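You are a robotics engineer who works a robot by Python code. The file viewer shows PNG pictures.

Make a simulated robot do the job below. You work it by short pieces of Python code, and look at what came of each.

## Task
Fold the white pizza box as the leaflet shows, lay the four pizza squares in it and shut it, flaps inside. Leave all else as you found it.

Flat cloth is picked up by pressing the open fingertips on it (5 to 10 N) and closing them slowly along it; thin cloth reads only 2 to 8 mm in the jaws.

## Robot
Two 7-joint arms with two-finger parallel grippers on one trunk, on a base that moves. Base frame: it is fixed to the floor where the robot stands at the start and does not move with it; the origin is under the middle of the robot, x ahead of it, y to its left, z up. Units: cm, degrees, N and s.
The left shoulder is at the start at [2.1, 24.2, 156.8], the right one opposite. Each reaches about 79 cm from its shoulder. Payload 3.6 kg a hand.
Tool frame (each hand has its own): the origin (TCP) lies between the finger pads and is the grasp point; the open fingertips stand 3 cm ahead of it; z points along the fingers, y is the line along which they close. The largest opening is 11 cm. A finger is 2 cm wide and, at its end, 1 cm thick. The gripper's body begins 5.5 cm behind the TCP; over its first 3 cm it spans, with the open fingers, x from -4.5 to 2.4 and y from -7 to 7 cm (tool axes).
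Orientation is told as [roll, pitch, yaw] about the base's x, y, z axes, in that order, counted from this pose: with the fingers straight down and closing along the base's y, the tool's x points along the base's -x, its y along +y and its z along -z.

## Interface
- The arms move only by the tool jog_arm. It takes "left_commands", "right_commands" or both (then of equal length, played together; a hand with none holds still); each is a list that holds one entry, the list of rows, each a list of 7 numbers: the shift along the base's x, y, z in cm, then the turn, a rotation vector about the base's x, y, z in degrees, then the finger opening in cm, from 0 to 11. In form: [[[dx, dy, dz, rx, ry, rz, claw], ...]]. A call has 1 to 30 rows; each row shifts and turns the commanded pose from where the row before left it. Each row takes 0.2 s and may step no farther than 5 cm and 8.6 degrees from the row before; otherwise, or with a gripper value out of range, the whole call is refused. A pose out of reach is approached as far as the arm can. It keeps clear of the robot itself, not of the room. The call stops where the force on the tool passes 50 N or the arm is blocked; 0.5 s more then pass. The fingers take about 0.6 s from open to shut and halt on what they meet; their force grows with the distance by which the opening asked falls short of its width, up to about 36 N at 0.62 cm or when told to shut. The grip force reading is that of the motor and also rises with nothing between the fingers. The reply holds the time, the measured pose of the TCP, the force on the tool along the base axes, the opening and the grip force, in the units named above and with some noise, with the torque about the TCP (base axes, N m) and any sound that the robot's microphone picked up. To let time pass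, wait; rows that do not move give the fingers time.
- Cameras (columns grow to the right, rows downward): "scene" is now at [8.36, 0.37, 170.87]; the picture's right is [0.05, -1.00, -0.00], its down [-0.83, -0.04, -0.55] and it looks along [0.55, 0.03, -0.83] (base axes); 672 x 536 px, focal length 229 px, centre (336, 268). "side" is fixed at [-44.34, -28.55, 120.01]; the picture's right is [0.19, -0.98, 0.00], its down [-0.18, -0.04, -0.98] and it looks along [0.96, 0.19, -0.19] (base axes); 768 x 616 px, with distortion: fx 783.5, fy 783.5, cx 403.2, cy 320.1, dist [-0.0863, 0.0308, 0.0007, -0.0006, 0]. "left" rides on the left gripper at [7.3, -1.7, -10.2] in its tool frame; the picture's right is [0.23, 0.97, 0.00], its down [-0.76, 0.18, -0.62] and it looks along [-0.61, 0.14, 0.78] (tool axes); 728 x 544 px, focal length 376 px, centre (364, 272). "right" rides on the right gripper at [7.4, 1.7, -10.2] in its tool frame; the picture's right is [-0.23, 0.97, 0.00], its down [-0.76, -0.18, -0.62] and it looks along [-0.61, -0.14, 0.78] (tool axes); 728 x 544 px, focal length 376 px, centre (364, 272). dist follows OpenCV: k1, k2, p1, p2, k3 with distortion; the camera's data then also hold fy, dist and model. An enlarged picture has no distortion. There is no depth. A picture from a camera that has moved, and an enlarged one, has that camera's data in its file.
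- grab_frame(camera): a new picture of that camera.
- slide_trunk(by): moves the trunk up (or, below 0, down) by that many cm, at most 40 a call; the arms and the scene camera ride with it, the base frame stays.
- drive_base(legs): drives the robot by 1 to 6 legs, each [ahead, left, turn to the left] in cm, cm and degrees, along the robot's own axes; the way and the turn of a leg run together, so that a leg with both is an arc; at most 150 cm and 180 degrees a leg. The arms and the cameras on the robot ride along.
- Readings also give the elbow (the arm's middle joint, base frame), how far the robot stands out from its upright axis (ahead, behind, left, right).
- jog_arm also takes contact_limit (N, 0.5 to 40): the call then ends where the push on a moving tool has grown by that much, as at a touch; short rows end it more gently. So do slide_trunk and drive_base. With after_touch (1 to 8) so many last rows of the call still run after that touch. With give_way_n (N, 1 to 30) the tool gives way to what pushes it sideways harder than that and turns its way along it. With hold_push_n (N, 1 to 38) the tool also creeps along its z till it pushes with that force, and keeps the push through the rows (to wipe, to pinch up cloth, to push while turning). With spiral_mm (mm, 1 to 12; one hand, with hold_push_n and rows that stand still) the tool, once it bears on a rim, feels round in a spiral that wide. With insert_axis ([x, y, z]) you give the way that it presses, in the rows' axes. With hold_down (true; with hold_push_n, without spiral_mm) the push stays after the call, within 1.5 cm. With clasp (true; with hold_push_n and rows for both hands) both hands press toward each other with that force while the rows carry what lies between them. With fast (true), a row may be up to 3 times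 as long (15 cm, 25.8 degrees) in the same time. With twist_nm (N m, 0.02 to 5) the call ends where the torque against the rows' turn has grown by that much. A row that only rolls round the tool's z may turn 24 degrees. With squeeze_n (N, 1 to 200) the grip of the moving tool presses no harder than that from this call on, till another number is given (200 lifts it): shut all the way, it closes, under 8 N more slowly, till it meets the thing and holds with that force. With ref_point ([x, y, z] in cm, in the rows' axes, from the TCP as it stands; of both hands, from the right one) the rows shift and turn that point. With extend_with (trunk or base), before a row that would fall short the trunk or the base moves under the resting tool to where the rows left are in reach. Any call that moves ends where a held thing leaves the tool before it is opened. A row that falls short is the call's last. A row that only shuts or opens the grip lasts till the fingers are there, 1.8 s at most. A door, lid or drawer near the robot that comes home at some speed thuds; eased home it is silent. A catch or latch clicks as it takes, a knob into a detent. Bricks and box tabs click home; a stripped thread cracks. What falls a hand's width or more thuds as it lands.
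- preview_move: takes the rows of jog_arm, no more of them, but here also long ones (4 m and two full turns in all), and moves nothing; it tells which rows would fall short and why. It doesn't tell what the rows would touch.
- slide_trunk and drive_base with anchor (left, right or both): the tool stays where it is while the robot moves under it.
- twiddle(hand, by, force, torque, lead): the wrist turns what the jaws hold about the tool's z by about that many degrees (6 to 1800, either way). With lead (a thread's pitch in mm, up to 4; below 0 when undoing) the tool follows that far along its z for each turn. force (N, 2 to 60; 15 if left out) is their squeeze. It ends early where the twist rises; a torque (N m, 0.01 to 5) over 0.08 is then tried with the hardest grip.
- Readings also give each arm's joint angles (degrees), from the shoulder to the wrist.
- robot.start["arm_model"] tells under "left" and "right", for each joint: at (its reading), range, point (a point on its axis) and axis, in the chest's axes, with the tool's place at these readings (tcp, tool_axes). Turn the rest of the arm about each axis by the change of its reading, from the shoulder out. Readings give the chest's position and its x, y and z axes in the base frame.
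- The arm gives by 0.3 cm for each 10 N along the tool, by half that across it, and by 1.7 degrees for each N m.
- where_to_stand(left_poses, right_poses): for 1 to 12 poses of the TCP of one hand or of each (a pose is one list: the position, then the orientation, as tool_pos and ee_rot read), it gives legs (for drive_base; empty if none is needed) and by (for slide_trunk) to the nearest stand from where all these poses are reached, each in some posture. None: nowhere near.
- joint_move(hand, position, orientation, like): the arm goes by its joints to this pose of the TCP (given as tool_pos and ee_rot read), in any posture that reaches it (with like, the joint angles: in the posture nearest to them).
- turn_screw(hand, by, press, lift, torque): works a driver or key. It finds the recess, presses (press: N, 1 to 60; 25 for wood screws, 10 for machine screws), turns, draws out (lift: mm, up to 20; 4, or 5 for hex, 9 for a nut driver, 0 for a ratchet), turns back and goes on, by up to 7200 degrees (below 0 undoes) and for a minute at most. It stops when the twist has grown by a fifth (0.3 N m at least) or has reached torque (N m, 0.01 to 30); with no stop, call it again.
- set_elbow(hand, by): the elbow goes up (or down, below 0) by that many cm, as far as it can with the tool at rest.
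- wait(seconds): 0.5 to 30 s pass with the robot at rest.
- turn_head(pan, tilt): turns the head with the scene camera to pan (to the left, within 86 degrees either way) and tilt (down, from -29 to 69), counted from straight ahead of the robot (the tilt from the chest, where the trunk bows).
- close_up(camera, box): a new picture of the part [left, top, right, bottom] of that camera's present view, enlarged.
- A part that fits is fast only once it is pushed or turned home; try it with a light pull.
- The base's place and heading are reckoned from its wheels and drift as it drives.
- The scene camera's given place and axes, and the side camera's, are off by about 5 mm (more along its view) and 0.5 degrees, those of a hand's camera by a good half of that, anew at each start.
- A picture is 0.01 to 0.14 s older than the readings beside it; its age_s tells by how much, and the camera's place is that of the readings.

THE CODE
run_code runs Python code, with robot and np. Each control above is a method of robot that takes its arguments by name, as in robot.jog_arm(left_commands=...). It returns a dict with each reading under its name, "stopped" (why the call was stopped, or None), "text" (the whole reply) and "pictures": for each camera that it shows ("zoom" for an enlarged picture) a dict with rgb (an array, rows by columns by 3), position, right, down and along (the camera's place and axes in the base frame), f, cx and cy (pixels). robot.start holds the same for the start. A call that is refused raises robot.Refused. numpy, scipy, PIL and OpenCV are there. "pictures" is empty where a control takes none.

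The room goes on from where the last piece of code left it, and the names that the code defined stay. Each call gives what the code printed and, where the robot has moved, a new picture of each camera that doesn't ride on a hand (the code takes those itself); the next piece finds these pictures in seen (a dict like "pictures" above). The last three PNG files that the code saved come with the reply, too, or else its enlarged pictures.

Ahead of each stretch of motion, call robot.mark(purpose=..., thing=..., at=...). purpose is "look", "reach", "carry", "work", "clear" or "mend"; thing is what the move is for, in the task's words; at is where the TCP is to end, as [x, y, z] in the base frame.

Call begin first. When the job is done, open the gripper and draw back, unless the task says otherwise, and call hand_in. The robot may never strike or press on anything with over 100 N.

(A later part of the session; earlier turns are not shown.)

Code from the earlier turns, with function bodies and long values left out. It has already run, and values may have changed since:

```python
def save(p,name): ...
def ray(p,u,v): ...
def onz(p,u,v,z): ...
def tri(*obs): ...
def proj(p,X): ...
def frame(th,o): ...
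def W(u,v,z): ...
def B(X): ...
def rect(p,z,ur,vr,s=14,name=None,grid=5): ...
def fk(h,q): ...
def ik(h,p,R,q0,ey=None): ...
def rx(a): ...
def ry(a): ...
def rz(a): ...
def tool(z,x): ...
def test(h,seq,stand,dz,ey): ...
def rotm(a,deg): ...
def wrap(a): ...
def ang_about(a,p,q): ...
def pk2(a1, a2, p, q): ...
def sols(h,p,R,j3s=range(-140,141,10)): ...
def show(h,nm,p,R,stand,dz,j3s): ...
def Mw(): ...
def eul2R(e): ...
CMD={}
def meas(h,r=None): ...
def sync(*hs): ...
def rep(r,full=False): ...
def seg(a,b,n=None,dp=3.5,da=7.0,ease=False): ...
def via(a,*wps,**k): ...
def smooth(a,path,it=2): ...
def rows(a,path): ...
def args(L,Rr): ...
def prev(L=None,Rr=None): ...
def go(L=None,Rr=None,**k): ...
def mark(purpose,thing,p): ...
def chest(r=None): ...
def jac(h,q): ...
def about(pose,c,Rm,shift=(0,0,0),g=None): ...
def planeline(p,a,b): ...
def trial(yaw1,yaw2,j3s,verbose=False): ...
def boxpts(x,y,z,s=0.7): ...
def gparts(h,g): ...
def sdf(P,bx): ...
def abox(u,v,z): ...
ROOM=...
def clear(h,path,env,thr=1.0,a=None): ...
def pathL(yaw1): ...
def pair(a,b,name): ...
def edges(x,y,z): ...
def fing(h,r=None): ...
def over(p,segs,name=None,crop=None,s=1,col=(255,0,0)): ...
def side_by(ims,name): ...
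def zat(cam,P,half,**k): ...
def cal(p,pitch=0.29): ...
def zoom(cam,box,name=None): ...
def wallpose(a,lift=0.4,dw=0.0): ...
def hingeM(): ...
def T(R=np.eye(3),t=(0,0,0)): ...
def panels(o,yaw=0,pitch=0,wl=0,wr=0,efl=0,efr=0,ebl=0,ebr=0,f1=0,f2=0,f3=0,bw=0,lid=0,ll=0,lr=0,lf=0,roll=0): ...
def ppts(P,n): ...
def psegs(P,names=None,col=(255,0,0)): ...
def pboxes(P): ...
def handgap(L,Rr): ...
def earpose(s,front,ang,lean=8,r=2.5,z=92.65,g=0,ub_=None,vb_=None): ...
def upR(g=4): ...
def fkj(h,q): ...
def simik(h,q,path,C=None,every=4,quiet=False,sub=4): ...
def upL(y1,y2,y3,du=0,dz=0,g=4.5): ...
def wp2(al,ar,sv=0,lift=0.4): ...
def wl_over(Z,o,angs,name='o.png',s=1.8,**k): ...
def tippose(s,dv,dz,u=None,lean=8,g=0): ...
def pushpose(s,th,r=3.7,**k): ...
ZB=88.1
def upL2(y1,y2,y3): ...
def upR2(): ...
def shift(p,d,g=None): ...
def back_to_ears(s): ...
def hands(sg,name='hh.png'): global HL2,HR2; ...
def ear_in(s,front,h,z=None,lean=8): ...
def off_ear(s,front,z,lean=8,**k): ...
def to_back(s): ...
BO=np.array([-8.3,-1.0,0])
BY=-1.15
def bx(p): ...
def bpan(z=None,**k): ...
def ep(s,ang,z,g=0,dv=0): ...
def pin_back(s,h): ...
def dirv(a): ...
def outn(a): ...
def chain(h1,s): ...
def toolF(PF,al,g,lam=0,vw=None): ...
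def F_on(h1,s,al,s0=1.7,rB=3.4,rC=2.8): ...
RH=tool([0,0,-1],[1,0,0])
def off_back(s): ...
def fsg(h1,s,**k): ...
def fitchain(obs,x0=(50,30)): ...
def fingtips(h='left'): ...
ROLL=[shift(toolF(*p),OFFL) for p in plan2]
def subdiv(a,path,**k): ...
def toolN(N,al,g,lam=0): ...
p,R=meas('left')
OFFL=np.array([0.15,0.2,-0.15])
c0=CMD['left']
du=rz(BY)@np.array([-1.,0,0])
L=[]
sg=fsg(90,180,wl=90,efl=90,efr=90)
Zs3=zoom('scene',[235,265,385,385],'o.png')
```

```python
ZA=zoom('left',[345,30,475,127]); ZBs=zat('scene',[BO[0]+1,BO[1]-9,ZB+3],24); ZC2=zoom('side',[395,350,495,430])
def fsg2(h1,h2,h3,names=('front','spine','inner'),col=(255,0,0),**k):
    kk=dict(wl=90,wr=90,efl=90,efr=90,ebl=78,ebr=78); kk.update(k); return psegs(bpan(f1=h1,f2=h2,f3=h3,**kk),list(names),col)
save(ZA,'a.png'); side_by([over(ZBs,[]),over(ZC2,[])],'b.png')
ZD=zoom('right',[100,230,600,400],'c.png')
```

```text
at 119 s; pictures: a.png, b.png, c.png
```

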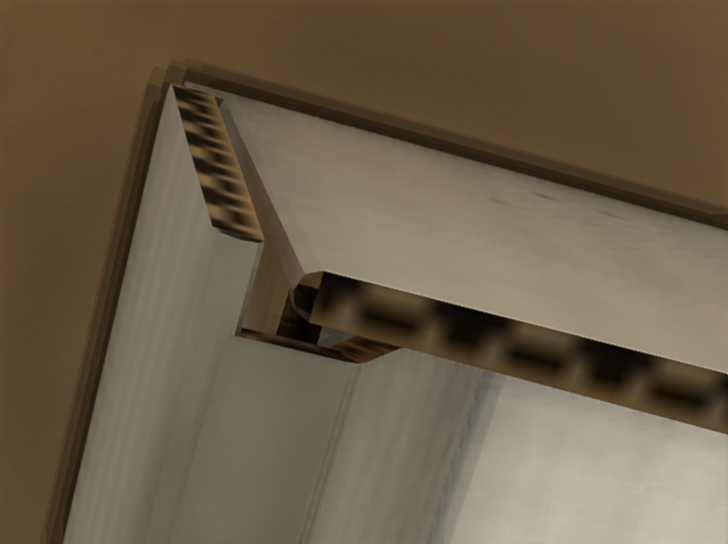

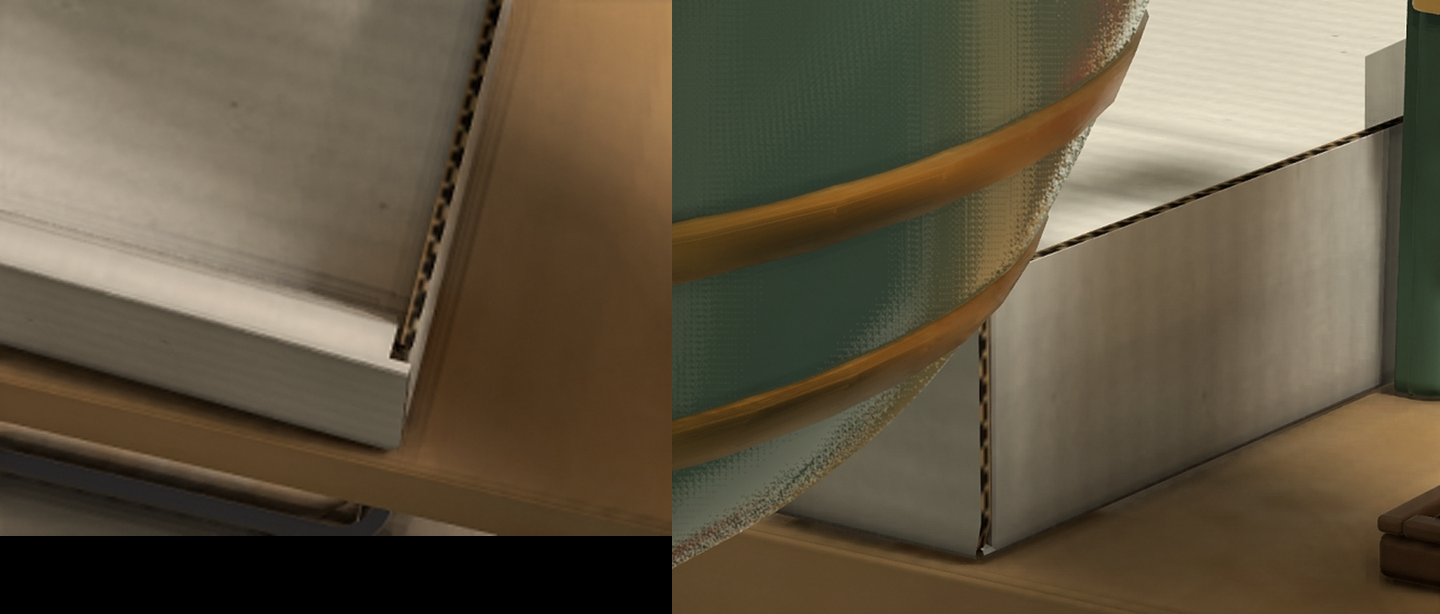

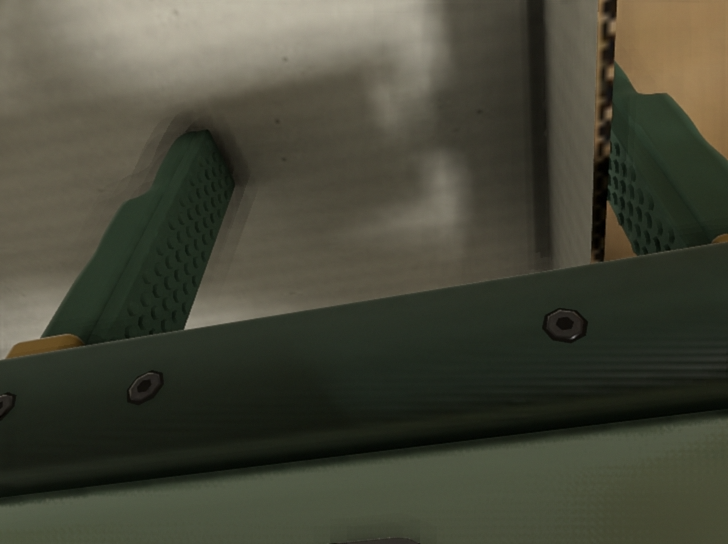

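```python
def L2B(X): return rz(-BY)@(B(X)-BO)-[0,0,ZB]
def onv(p,uv,v):
    o,d=ray(p,*uv); o2=L2B(o); d2=L2B(o+d)-o2; return o2+d2*(v-o2[1])/d2[1]
def onzb(p,uv,z):
    o,d=ray(p,*uv); o2=L2B(o); d2=L2B(o+d)-o2; return o2+d2*(z-o2[2])/d2[2]
print('cam',L2B(ZA['position']))
print('outer bottom',onzb(ZA,(172,86),0),onzb(ZA,(216,97),0),'outer base line',onzb(ZA,(65,540),0))
print('outer top',onzb(ZA,(212,226),4.9),onzb(ZA,(262,240),4.9))
print('spine',onzb(ZA,(237,335),5.1),onzb(ZA,(360,363),5.1),onzb(ZA,(175,540),5.1),onzb(ZA,(305,540),5.1))
print('side wall top',onzb(ZA,(325,272),4.75),onzb(ZA,(310,322),4.75),onzb(ZA,(727,374),4.75),'bottom',onzb(ZA,(225,97),0),onzb(ZA,(727,230),0))
for z in (0.15,0.4,0.8): print('inner bottom',z,onzb(ZA,(497,375),z),onzb(ZA,(447,540),z))
ZE=zoom('left',[330,100,470,205],'a.png')
```

```text
cam [-1.56 13.2  15.35]
outer bottom [-0.06 11.31  0.  ] [ 0.23 11.31  0.  ] outer base line [-0.13  8.42  0.  ]
outer top [-0.23 11.43  4.9 ] [ 0.   11.42  4.9 ]
spine [-0.04 11.06  5.1 ] [ 0.55 11.06  5.1 ] [-0.09 10.12  5.1 ] [ 0.52 10.25  5.1 ]
side wall top [ 0.34 11.33  4.75] [ 0.34 11.11  4.75] [ 2.35 11.32  4.75] bottom [ 0.29 11.32  0.  ] [ 3.74 11.3   0.  ]
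inner bottom 0.15 [ 2.5  10.16  0.15] [2.52 9.04 0.15]
inner bottom 0.4 [ 2.43 10.21  0.4 ] [2.45 9.1  0.4 ]
inner bottom 0.8 [ 2.33 10.29  0.8 ] [2.35 9.21 0.8 ]
at 119 s; pictures: a.png
```

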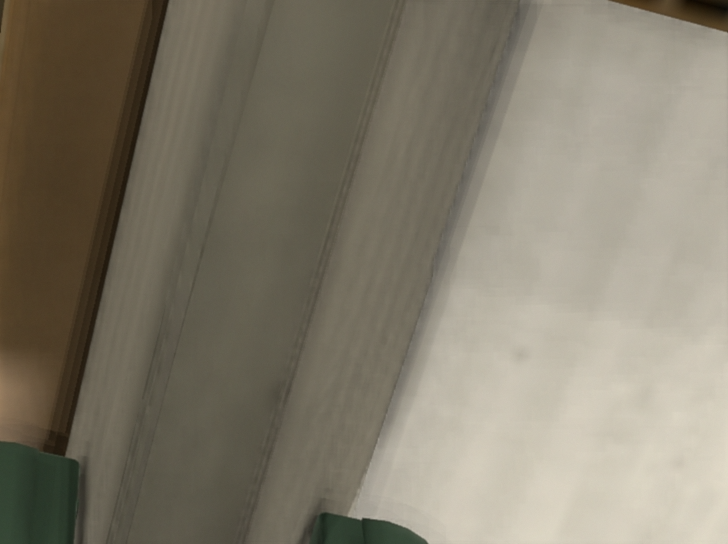

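```python
c0=CMD['left']; mark('mend','pizza box inner front wall',c0[0]+[0,0,.6])
L=[[c0[0]+du*sh+[0,0,dz],c0[1],g] for sh,dz,g in ((-.3,.15,1.7),(-.5,.35,2.05),(-.65,.6,2.4),(-.65,.62,2.4))]
r=go(L,None); print(fingtips())
ZA=zoom('left',[300,30,500,180],'a.png')
```

```text
t 120.2 stopped: None
L p [-7.59  5.1  93.65] err [-0.26 -0.09  0.06] 0.8 z [ 0.03 -0.01 -1.  ] x [ 0.02  1.   -0.01] F [ 1.47 -0.09 -0.3 ] M [ 0.03 -0.09 -0.06] g 2.49 2.7
   q [   3.   -4.  -14.  107.   49. -137.  -36.] elbow [-36.3   6.9 105.7]
R p [ 4.45 -7.73 91.18] err [-0.11  0.15  0.  ] 1.5 z [ 0.01  0.02 -1.  ] x [ 1.   -0.01  0.01] F [ 0.53 -0.2  13.8 ] M [0.58 0.06 0.07] g 9.49 0.6
   q [ 48.   3. -70.  63.  74. -98. -84.] elbow [ -9.2 -33.1 115.6]
  | left joints allow a turn about the tool's z of: [160.0, 0.0]
{'Fpad': array([1.92, 6.09, 2.59]), 'Fback': array([2.92, 6.09, 2.62]), 'Npad': array([-0.57,  6.09,  2.51])}
at 120 s; pictures: scene, side, a.png
```

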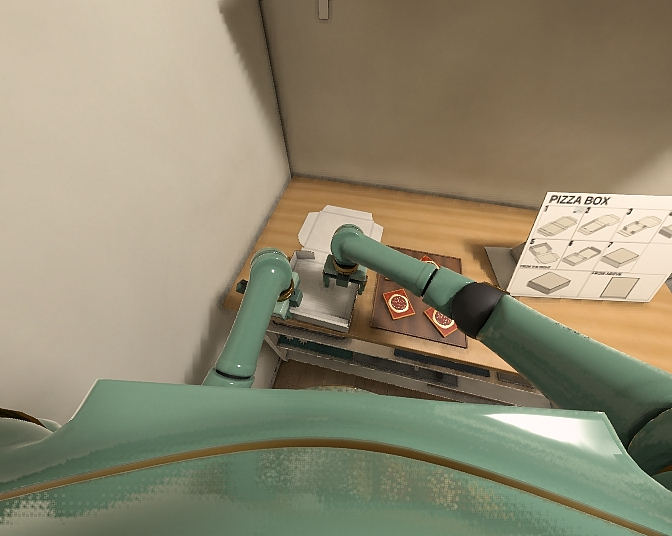

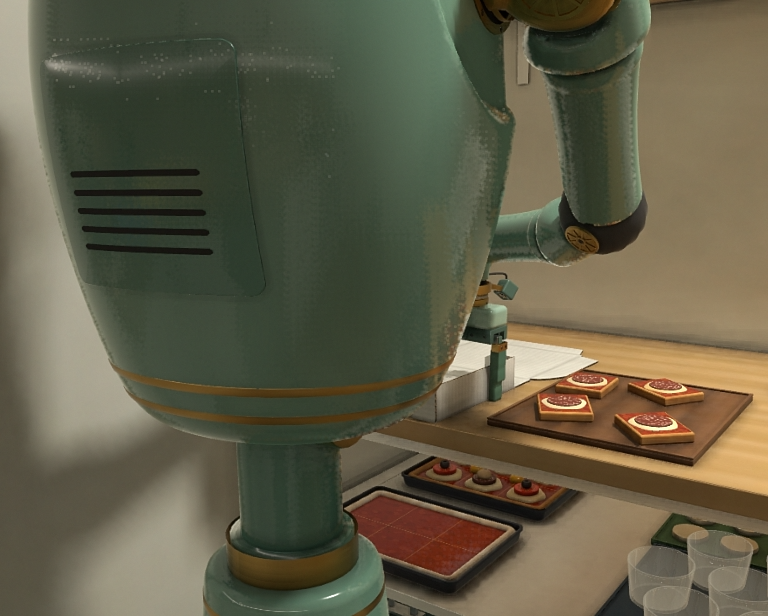

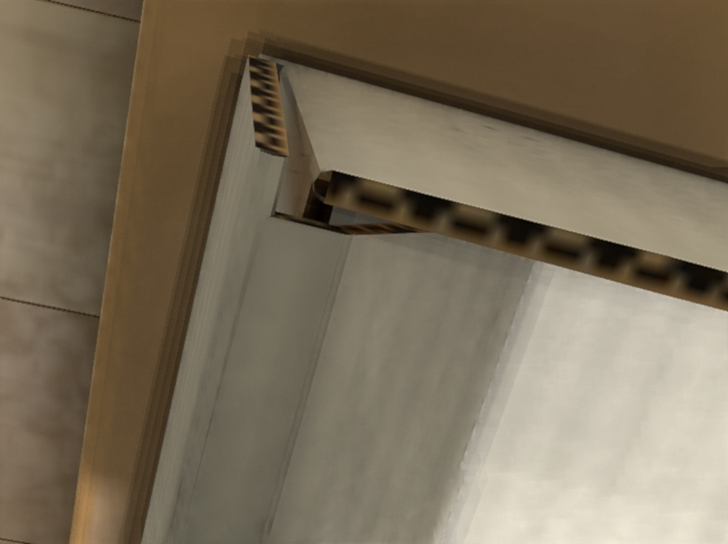

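```python
c0=CMD['left']; mark('work','pizza box inner front wall',c0[0])
def step(sh,dz,g): return [c0[0]+du*sh+[0,0,dz],c0[1],g]
r=go([step(0,.1,2.4),step(0,.15,2.05),step(.1,.2,2.05),step(.1,.22,1.7),step(.25,.25,1.7),step(.25,.25,1.35),step(.25,.25,1.35)],None); print(fingtips())
if r['left_grip_force']<24:
    r=go([step(.42,.25,1.35),step(.42,.25,1.0),step(.48,.25,1.0),step(.48,.25,.6),step(.48,.25,.6)],None); print(fingtips())
ZA=zoom('left',[300,30,500,180],'a.png')
Zs3=zoom('scene',[235,265,385,385],'o.png')
```

```text
t 121.2 stopped: stopped in row 3 (left hand): the held thing left the tool; the commanded pose is now the measured one
L p [-7.53  4.97 93.67] err [ 0.05 -0.22 -0.17] 0.6 z [ 0.02 -0.01 -1.  ] x [ 0.02  1.   -0.01] F [0.19 0.31 2.5 ] M [ 0.08 -0.04 -0.02] g 2.41 2.3
   q [   4.   -4.  -14.  107.   49. -138.  -36.] elbow [-36.2   6.6 105.9]
R p [ 4.48 -7.76 91.18] err [-0.09  0.12  0.  ] 1.6 z [ 0.01  0.03 -1.  ] x [ 1.   -0.02  0.01] F [ 0.   -1.43 13.9 ] M [0.53 0.06 0.03] g 9.45 0.1
   q [ 48.   3. -70.  63.  74. -98. -84.] elbow [ -9.2 -33.1 115.6]
  | left joints allow a turn about the tool's z of: [160.0, 0.0]
  | stopped in row 3 (left hand): the held thing left the tool; the commanded pose is now the measured one
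{'Fpad': array([1.93, 5.96, 2.6 ]), 'Fback': array([2.93, 5.96, 2.62]), 'Npad': array([-0.48,  5.97,  2.54])}
t 122.7 stopped: None
L p [-7.89  5.03 93.81] err [-0.07 -0.17 -0.03] 0.8 z [ 0.03 -0.   -1.  ] x [ 0.03  1.   -0.  ] F [2.93 2.24 2.  ] M [ 0.06 -0.3  -0.23] g 1.64 34.0
   q [   3.   -4.  -14.  108.   49. -138.  -36.] elbow [-36.5   6.9 105.7]
R p [ 4.31 -7.66 91.21] err [-0.25  0.22  0.03] 1.5 z [ 0.01  0.02 -1.  ] x [ 1.   -0.02  0.01] F [ 0.91 -1.01 14.3 ] M [ 0.6   0.   -0.02] g 9.45 0.0
   q [ 48.   3. -70.  63.  74. -98. -83.] elbow [ -9.2 -33.1 115.6]
  | left joints allow a turn about the tool's z of: [160.0, 0.0]
{'Fpad': array([1.2 , 6.02, 2.74]), 'Fback': array([2.2 , 6.02, 2.77]), 'Npad': array([-0.44,  6.03,  2.69])}
at 123 s; pictures: scene, side, a.png, o.png
```

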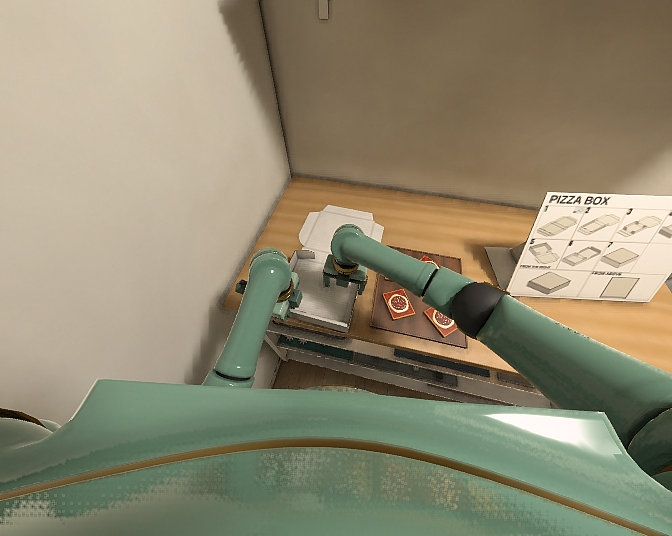

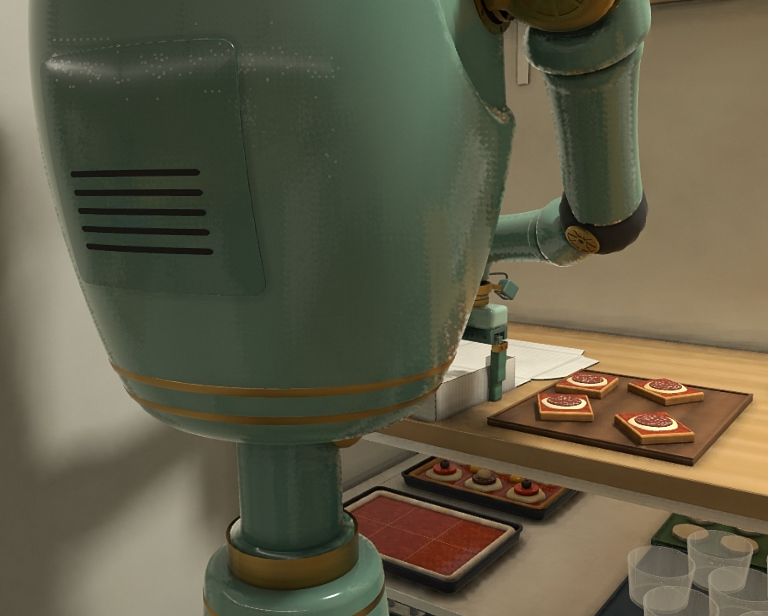

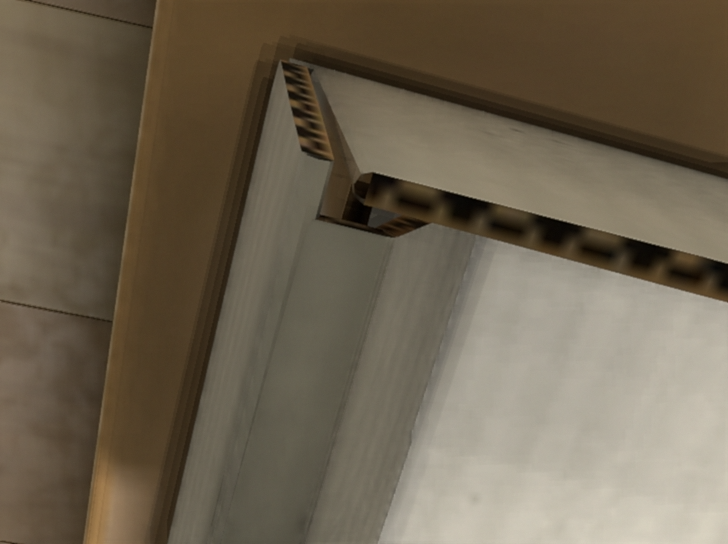

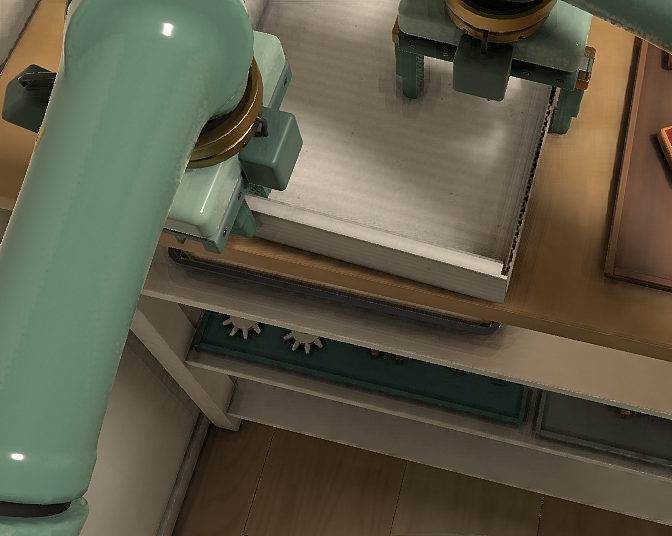

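```python
ZE=zoom('left',[350,110,450,185],'a.png')
p,R=meas('left'); print(CMD['left'][0],p)
c0=[CMD['left'][0].copy(),CMD['left'][1],0]
mark('mend','pizza box inner front wall',c0[0]+[0.7,0,-2.2])
L=[step(*x) for x in ((-.2,0,1.7),(-.35,-.1,2.05),(-.5,-.5,2.4),(-.7,-1.0,2.75),(-.85,-1.5,3.1),(-.88,-1.9,3.1),(-.88,-2.2,3.1),(-.88,-2.25,3.1))]
r=go(L,None,contact_limit=25); print(fingtips())
ZA=zoom('left',[280,30,520,250],'b.png')
```

```text
[-7.81  5.19 93.84] [-7.89  5.03 93.81]
t 124.7 stopped: None
L p [-7.    5.02 91.47] err [-0.07 -0.16 -0.12] 0.7 z [ 0.02 -0.01 -1.  ] x [ 0.03  1.   -0.01] F [-2.3  -0.51  3.8 ] M [ 0.   -0.03 -0.1 ] g 3.14 3.2
   q [   5.   -1.  -17.  102.   47. -130.  -38.] elbow [-35.8   8.5 106. ]
R p [ 4.29 -7.66 91.21] err [-0.28  0.22  0.03] 1.5 z [ 0.01  0.02 -1.  ] x [ 1.   -0.02  0.01] F [ 1.7  -1.53 16.3 ] M [ 0.55 -0.01 -0.04] g 9.46 0.4
   q [ 48.   3. -70.  63.  74. -98. -83.] elbow [ -9.2 -33.1 115.6]
  | left joints allow a turn about the tool's z of: [160.0, -10.0]
{'Fpad': array([2.82, 6.01, 0.41]), 'Fback': array([3.82, 6.  , 0.43]), 'Npad': array([-0.32,  6.02,  0.34])}
at 125 s; pictures: scene, side, a.png, b.png
```

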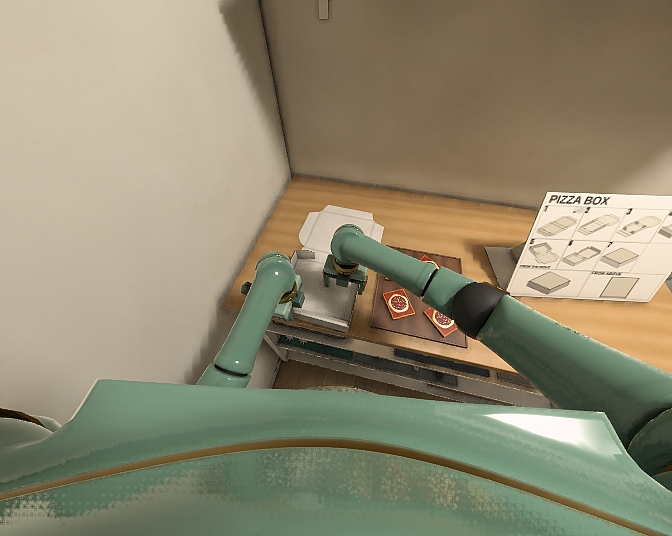

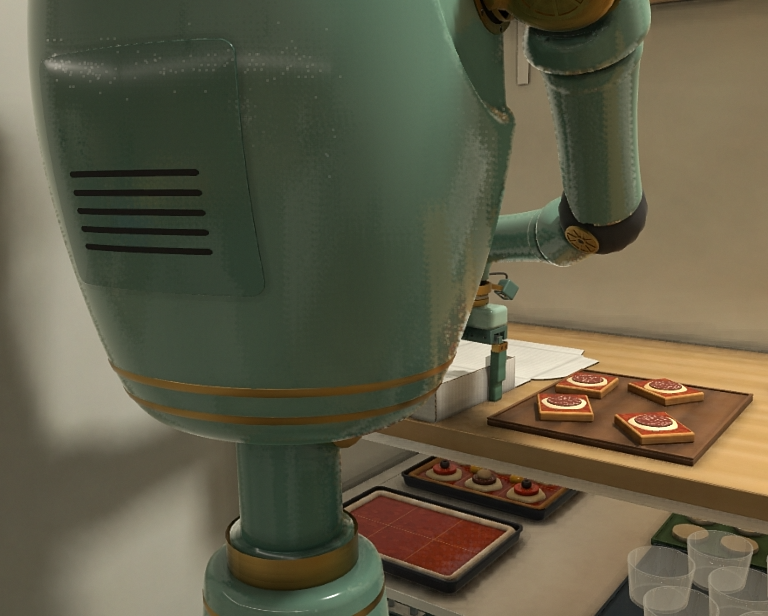

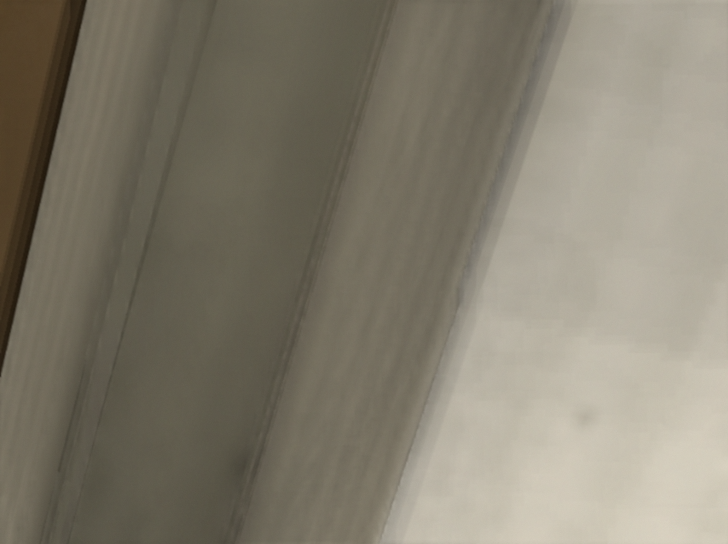

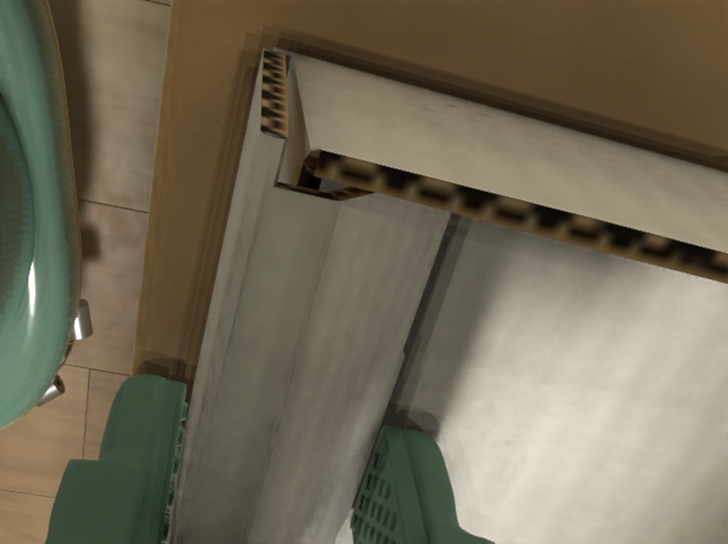

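```python
c0=[CMD['left'][0].copy(),CMD['left'][1],0]
mark('work','pizza box inner front wall',c0[0]+[-1.1,0,.1])
L=[step(*x) for x in ((.18,.05,3.1),(.18,.1,2.7),(.38,.12,2.7),(.38,.14,2.3),(.58,.16,2.3),(.58,.18,1.9),(.78,.2,1.9),(.78,.2,1.5),(.98,.2,1.5),(.98,.2,1.1),(1.12,.2,1.1),(1.12,.2,0.5),(1.12,.2,0.5))]
r=go(L,None); print(fingtips())
ZA=zoom('left',[280,30,520,250],'b.png')
Zs3=zoom('scene',[235,265,385,385],'o.png')
```

```text
t 125.8 stopped: stopped in row 3 (left hand): the held thing left the tool; the commanded pose is now the measured one
L p [-7.17  4.85 91.33] err [ 0.89 -0.35 -0.46] 0.8 z [ 0.03 -0.01 -1.  ] x [ 0.03  1.   -0.01] F [ 2.58  0.86 -0.9 ] M [-0.03 -0.09  0.01] g 3.01 1.4
   q [   4.   -1.  -17.  102.   47. -130.  -38.] elbow [-36.    8.4 106. ]
R p [ 4.32 -7.66 91.21] err [-0.24  0.22  0.03] 1.5 z [ 0.01  0.02 -1.  ] x [ 1.   -0.02  0.01] F [-0.29 -0.57 14.6 ] M [ 0.59 -0.   -0.14] g 9.45 0.5
   q [ 48.   3. -70.  63.  74. -98. -83.] elbow [ -9.2 -33.1 115.6]
  | left joints allow a turn about the tool's z of: [160.0, -10.0]
  | stopped in row 3 (left hand): the held thing left the tool; the commanded pose is now the measured one
{'Fpad': array([2.6 , 5.84, 0.27]), 'Fback': array([3.6 , 5.83, 0.3 ]), 'Npad': array([-0.41,  5.86,  0.19])}
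at 126 s; pictures: scene, side, b.png, o.png
```

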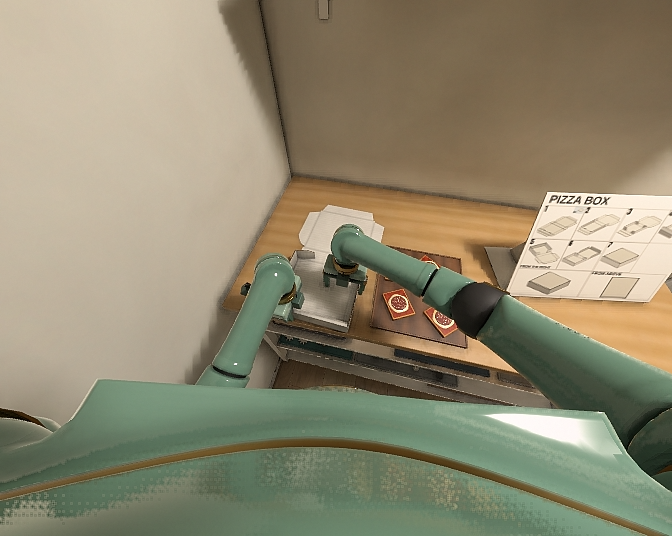

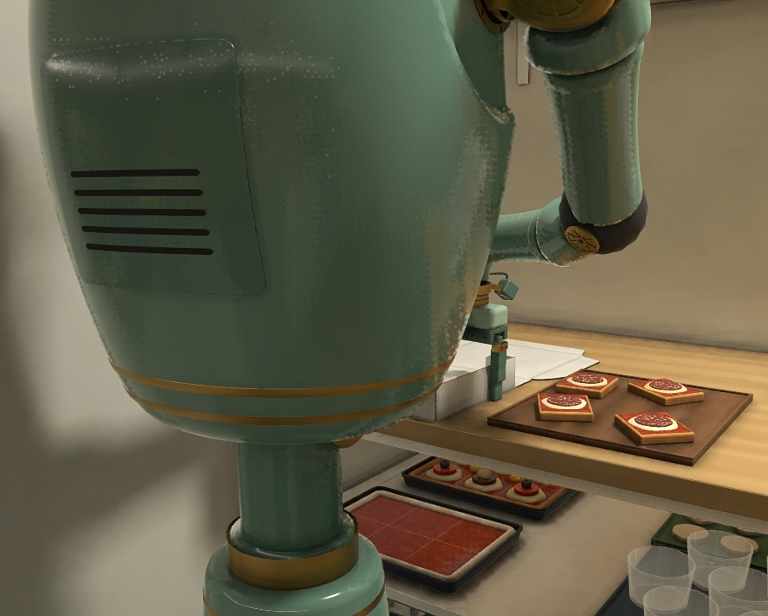

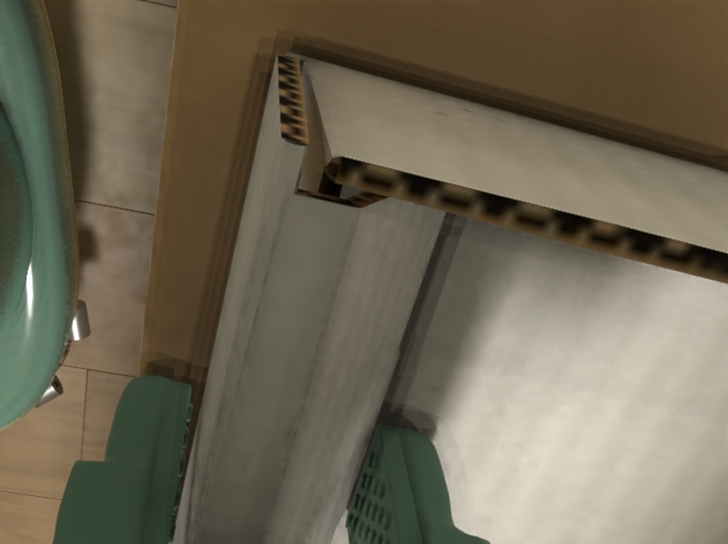

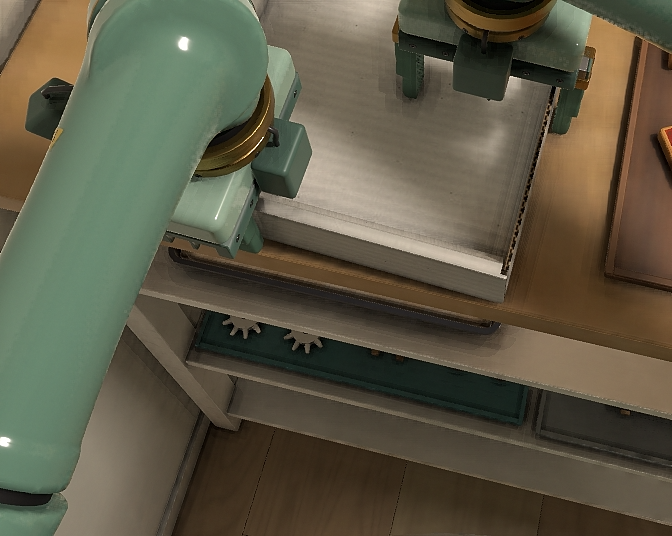

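```python
_go=go
def go(L=None,Rr=None,**k):
    r=_go(L,Rr,**k)
    if r['stopped']:
        for h,pth in (('left',L),('right',Rr)):
            if pth:
                p,R=meas(h); CMD[h]=[p,R,r[h+'_grip_width']]
    return r
p,R=meas('left'); CMD['left']=[p+[0.05,0.15,0.12],R,3.0]
c0=[CMD['left'][0].copy(),R,0]
L=[step(*x) for x in ((0,.12,2.6),(.15,.2,2.6),(.2,.25,2.2),(.35,.28,2.2),(.4,.3,1.8),(.55,.3,1.8),(.6,.3,1.4),(.75,.3,1.4),(.8,.3,1.0),(.95,.3,1.0),(.97,.3,0.5),(.97,.3,0.5))]
r=go(L,None); print(fingtips())
ZA=zoom('left',[280,30,520,250],'b.png')
Zs3=zoom('scene',[235,265,385,385],'o.png')
```

```text
t 129.1 stopped: None
L p [-8.06  4.98 91.61] err [ 0.02 -0.04 -0.14] 1.0 z [ 0.01 -0.   -1.  ] x [ 0.03  1.   -0.  ] F [1.46 0.89 0.1 ] M [ 0.24  0.43 -0.2 ] g 0.87 19.7
   q [   3.   -2.  -16.  104.   48. -132.  -37.] elbow [-36.5   7.8 105.7]
R p [ 4.33 -7.65 91.21] err [-0.24  0.23  0.03] 1.6 z [ 0.01  0.03 -1.  ] x [ 1.   -0.02  0.01] F [ 0.6  -0.82 15.2 ] M [0.54 0.01 0.02] g 9.45 0.0
   q [ 48.   3. -70.  63.  74. -98. -84.] elbow [ -9.2 -33.1 115.6]
  | left joints allow a turn about the tool's z of: [160.0, -10.0]
{'Fpad': array([0.58, 5.97, 0.51]), 'Fback': array([1.58, 5.96, 0.53]), 'Npad': array([-0.28,  5.98,  0.51])}
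at 129 s; pictures: scene, side, b.png, o.png
```

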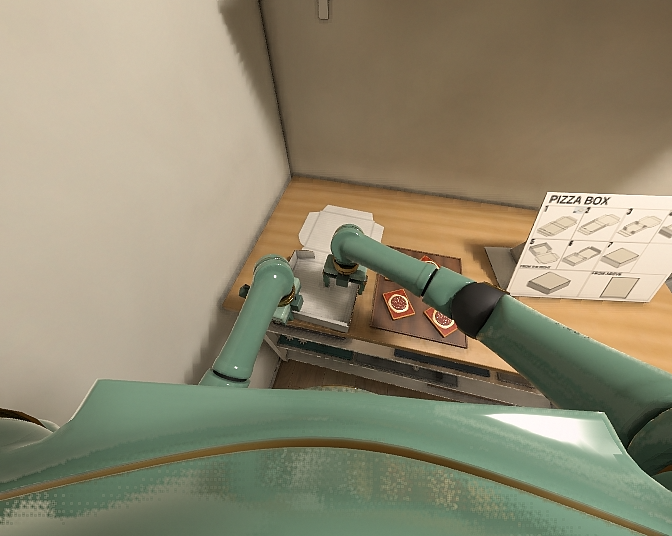

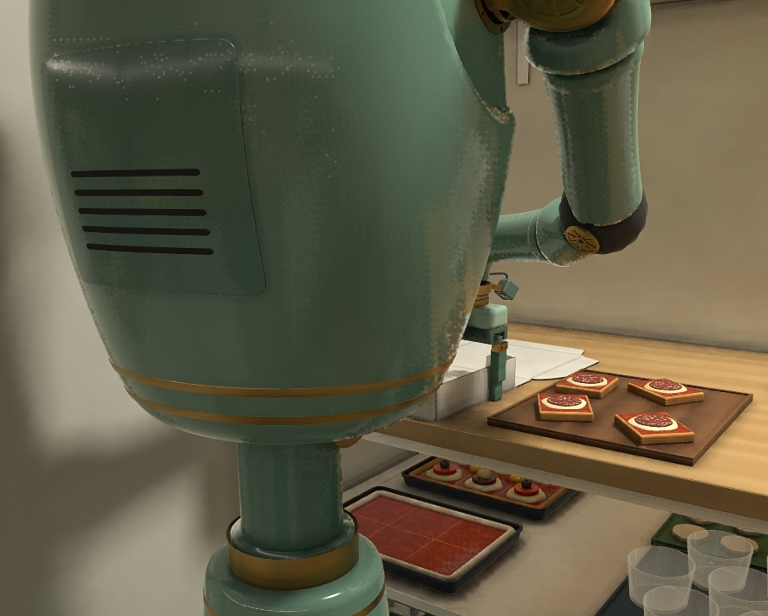

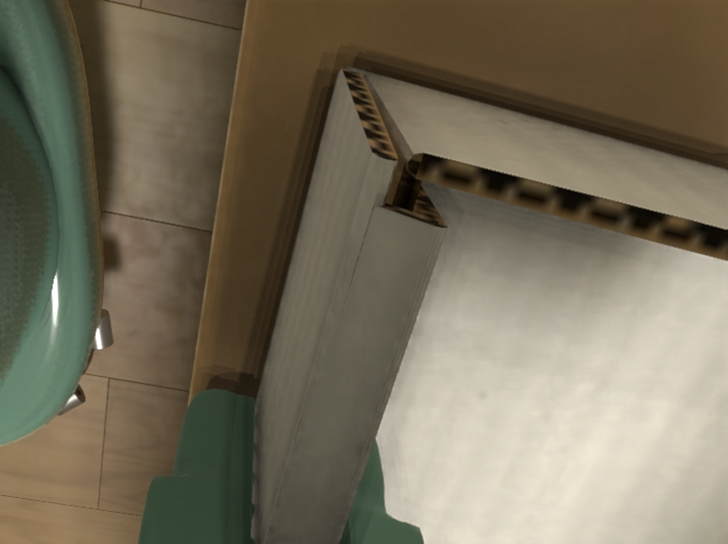

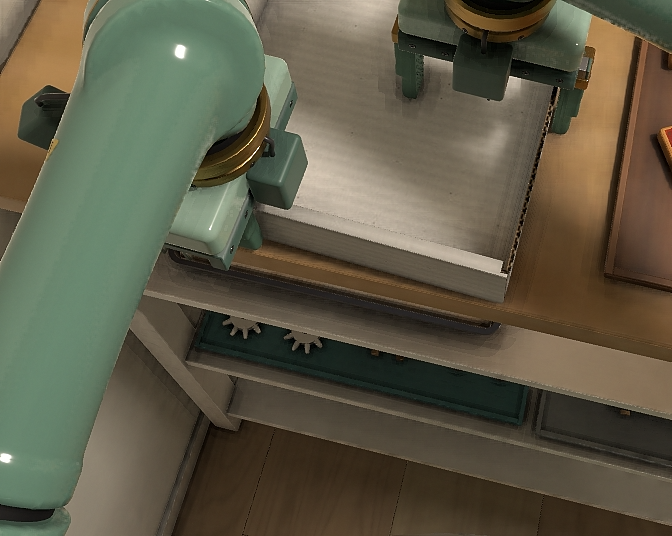

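```python
c0=[CMD['left'][0].copy(),CMD['left'][1],0]
L=[step(*x) for x in ((0,0,0.85),(0,-.05,0.85),(0,-.12,0.85),(0,-.2,0.85),(0,-.27,0.85),(0,-.27,0.85))]
r=go(L,None); print(fingtips())
ZA=zoom('left',[280,30,520,250],'b.png')
Zs3=zoom('scene',[235,265,385,385],'o.png')
```

```text
t 130.5 stopped: None
L p [-8.05  5.2  91.59] err [0.03 0.18 0.11] 0.1 z [ 0.03 -0.01 -1.  ] x [ 0.03  1.   -0.01] F [-0.6   0.82  5.5 ] M [ 0.05  0.08 -0.07] g 1.01 8.4
   q [   3.   -1.  -17.  105.   47. -131.  -38.] elbow [-36.9   8.7 105.4]
R p [ 4.29 -7.62 91.21] err [-0.27  0.26  0.03] 1.5 z [ 0.01  0.02 -1.  ] x [ 1.   -0.02  0.01] F [ 3.    0.18 13.6 ] M [ 0.54 -0.   -0.02] g 9.45 0.2
   q [ 48.   2. -70.  63.  74. -98. -84.] elbow [ -9.  -33.3 115.8]
  | left joints allow a turn about the tool's z of: [160.0, -10.0]
{'Fpad': array([0.71, 6.18, 0.51]), 'Fback': array([1.71, 6.17, 0.53]), 'Npad': array([-0.3 ,  6.19,  0.48])}
at 131 s; pictures: scene, side, b.png, o.png
```

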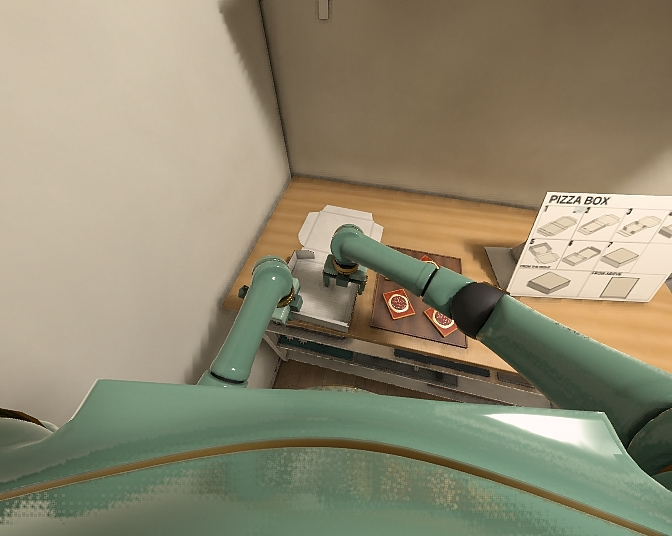

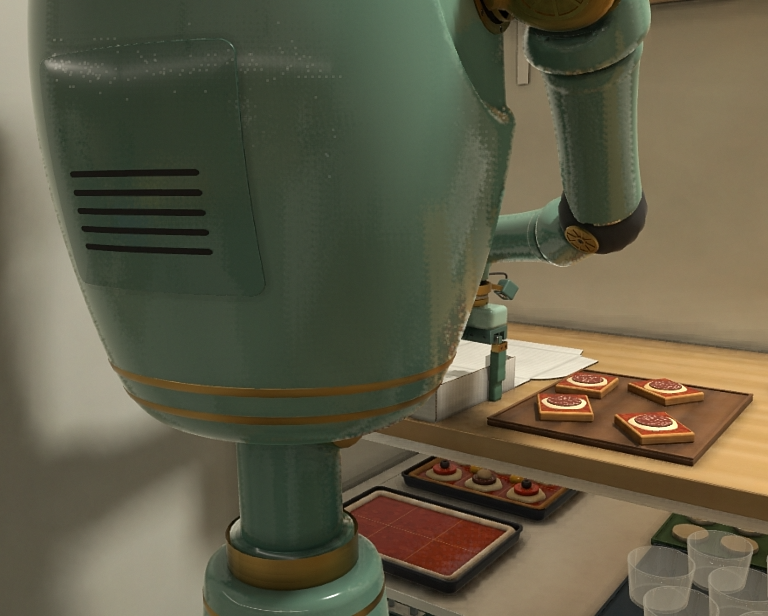

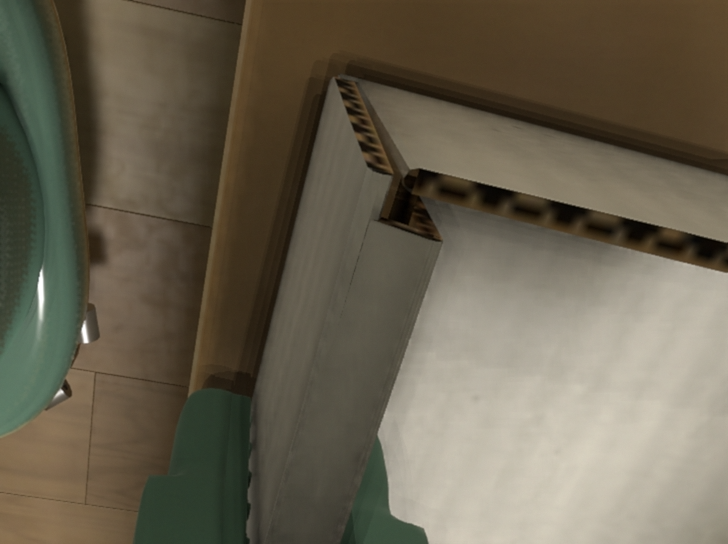

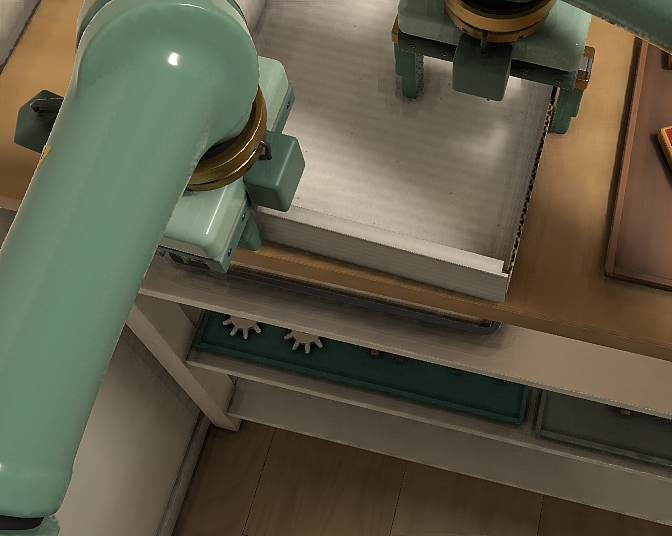

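```python
p,R=meas('right'); CMD['right']=[p+[0.1,-0.1,-0.3],RH.copy() if False else CMD['right'][1],9.45]
def presspose(u,v,z,lean=14):
    l=np.radians(lean); zt=np.array([0,np.sin(l),-np.cos(l)]); out=np.array([0,-np.cos(l),-np.sin(l)])
    return bx([np.array([u,v,ZB+z])-3*zt-out*0.8,tool(zt,[1,0,0]),0])
pp=presspose(0.35,-7.5,6.6); c=CMD['right']
Rr=via(c,(c[0]+[0,0,1.2],None,10.3,2),(c[0]+[-1,0,7],None,9,3),(pp[0]+[2,0,1],pp[1],1,5),(pp[0],pp[1],0,2))
Rr=Rr[:2]+smooth(Rr[1],Rr[2:],it=1)
L=[[CMD['left'][0],CMD['left'][1],0.55]]*len(Rr)
E=pboxes(bpan(wl=90,wr=90,efl=90,efr=90,ebl=78,ebr=78,f1=90,f2=80,f3=100))
clear('right',Rr[3:],{**ROOM,**E},1.0,a=Rr[2]); handgap(L,Rr); prev(None,Rr+[presspose(0.35,-7.5,5)])
mark('reach','pizza box front wall top',pp[0])
r=go(L,Rr); print(fingtips())
hands([])
```

```text
right clearance< 1.0 {('f+', 'wallR'): (0.0, 0.0)}
hand gap (2.96, 6, 'wrist', 'body')
preview: 13 every row is in reach
t 134.0 stopped: None
L p [-8.05  5.22 91.59] err [0.03 0.2  0.11] 0.3 z [ 0.02 -0.01 -1.  ] x [ 0.03  1.   -0.01] F [-2.47  1.06  8.2 ] M [0.1  0.1  0.02] g 0.94 19.5
   q [   3.   -1.  -16.  104.   48. -132.  -38.] elbow [-36.9   7.9 105.8]
R p [-8.22 -8.66 97.46] err [-0.12 -0.2  -0.34] 0.2 z [ 0.    0.24 -0.97] x [ 1.   -0.02 -0.  ] F [ 0.61 -0.6  -0.6 ] M [ 0.03 -0.03  0.02] g 0.0 28.1
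   q [  38.   17.  -72.  107.   74. -105.  -60.] elbow [-12.  -41.6 112.6]
  | left joints allow a turn about the tool's z of: [160.0, -10.0]
  | right joints allow a turn about the tool's z of: [210.0, -120.0]
{'Fpad': array([0.65, 6.2 , 0.5 ]), 'Fback': array([1.65, 6.19, 0.52]), 'Npad': array([-0.29,  6.21,  0.48])}
at 134 s; pictures: scene, side, hh.png
```

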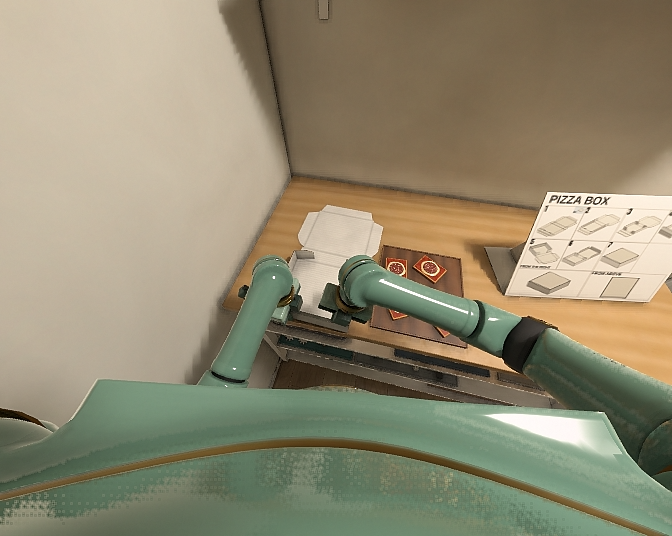

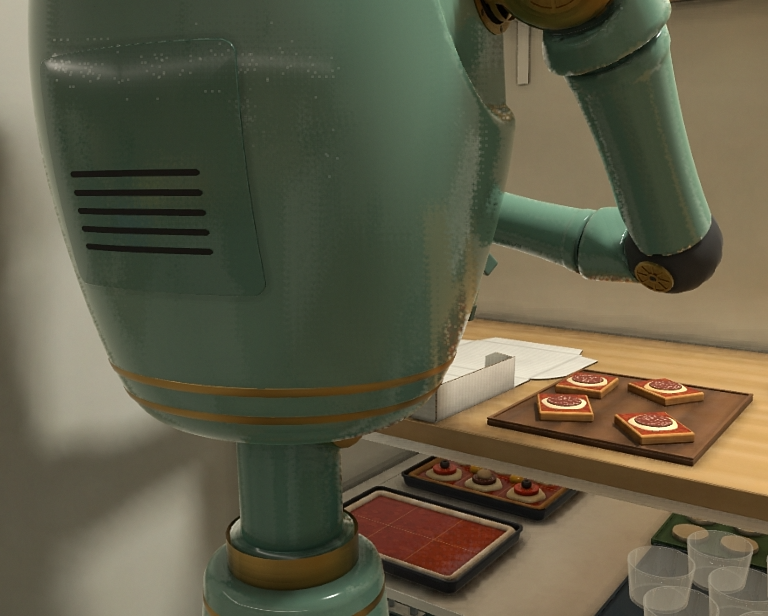

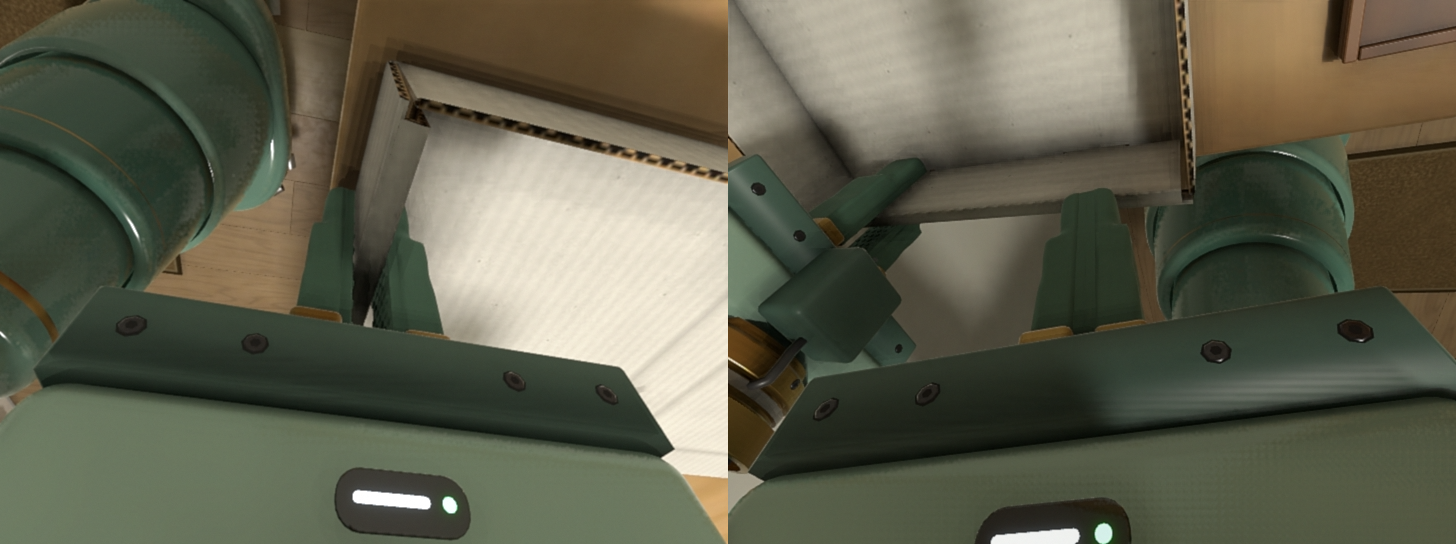

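```python
ZT=zoom('right',[290,110,470,245],'a.png')
print(onzb(ZT,(364,190),0.15))
mark('work','pizza box front wall top',presspose(0.35,-7.5,5)[0])
Rr=via(CMD['right'],(presspose(0.45,-7.5,5.9)[0],None,0,2),(presspose(0.45,-7.5,4.4)[0],None,0,8))
r=go(None,Rr,contact_limit=22)
p,R=meas('right'); print('tip z',(p+3*R[:,2])[2]-ZB-abs(R[2,1])*.8)
ZT2=zoom('right',[290,110,470,245],'b.png'); ZA=zoom('left',[280,30,520,250],'c.png')
```

```text
[-0.23 -6.2   0.15]
t 136.7 stopped: stopped in row 10 (right hand): the force on the tool changed by as much as was asked; the commanded pose now lies on the row's line, as far along as the tool got
L p [-8.14  5.16 91.31] err [-0.05  0.14 -0.17] 0.6 z [ 0.02 -0.01 -1.  ] x [ 0.03  1.   -0.01] F [1.24 1.13 1.7 ] M [0.01 0.1  0.01] g 0.88 21.0
   q [   3.   -1.  -16.  104.   48. -132.  -38.] elbow [-36.9   8.1 105.7]
R p [-7.79 -8.58 96.2 ] err [ 0.21 -0.12  0.6 ] 0.2 z [ 0.    0.24 -0.97] x [ 1.   -0.02 -0.  ] F [ 0.24 -0.99  4.3 ] M [-0.06  0.02  0.02] g 0.0 28.0
   q [  37.   17.  -71.  105.   72. -104.  -62.] elbow [-12.3 -41.8 112.2]
  | right joints allow a turn about the tool's z of: [190.0, -120.0]
  | heard: click, click
  | stopped in row 10 (right hand): the force on the tool changed by as much as was asked; the commanded pose now lies on the row's line, as far along as the tool got
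tip z 4.995496673151917
at 137 s; pictures: scene, side, a.png, b.png, c.png
```

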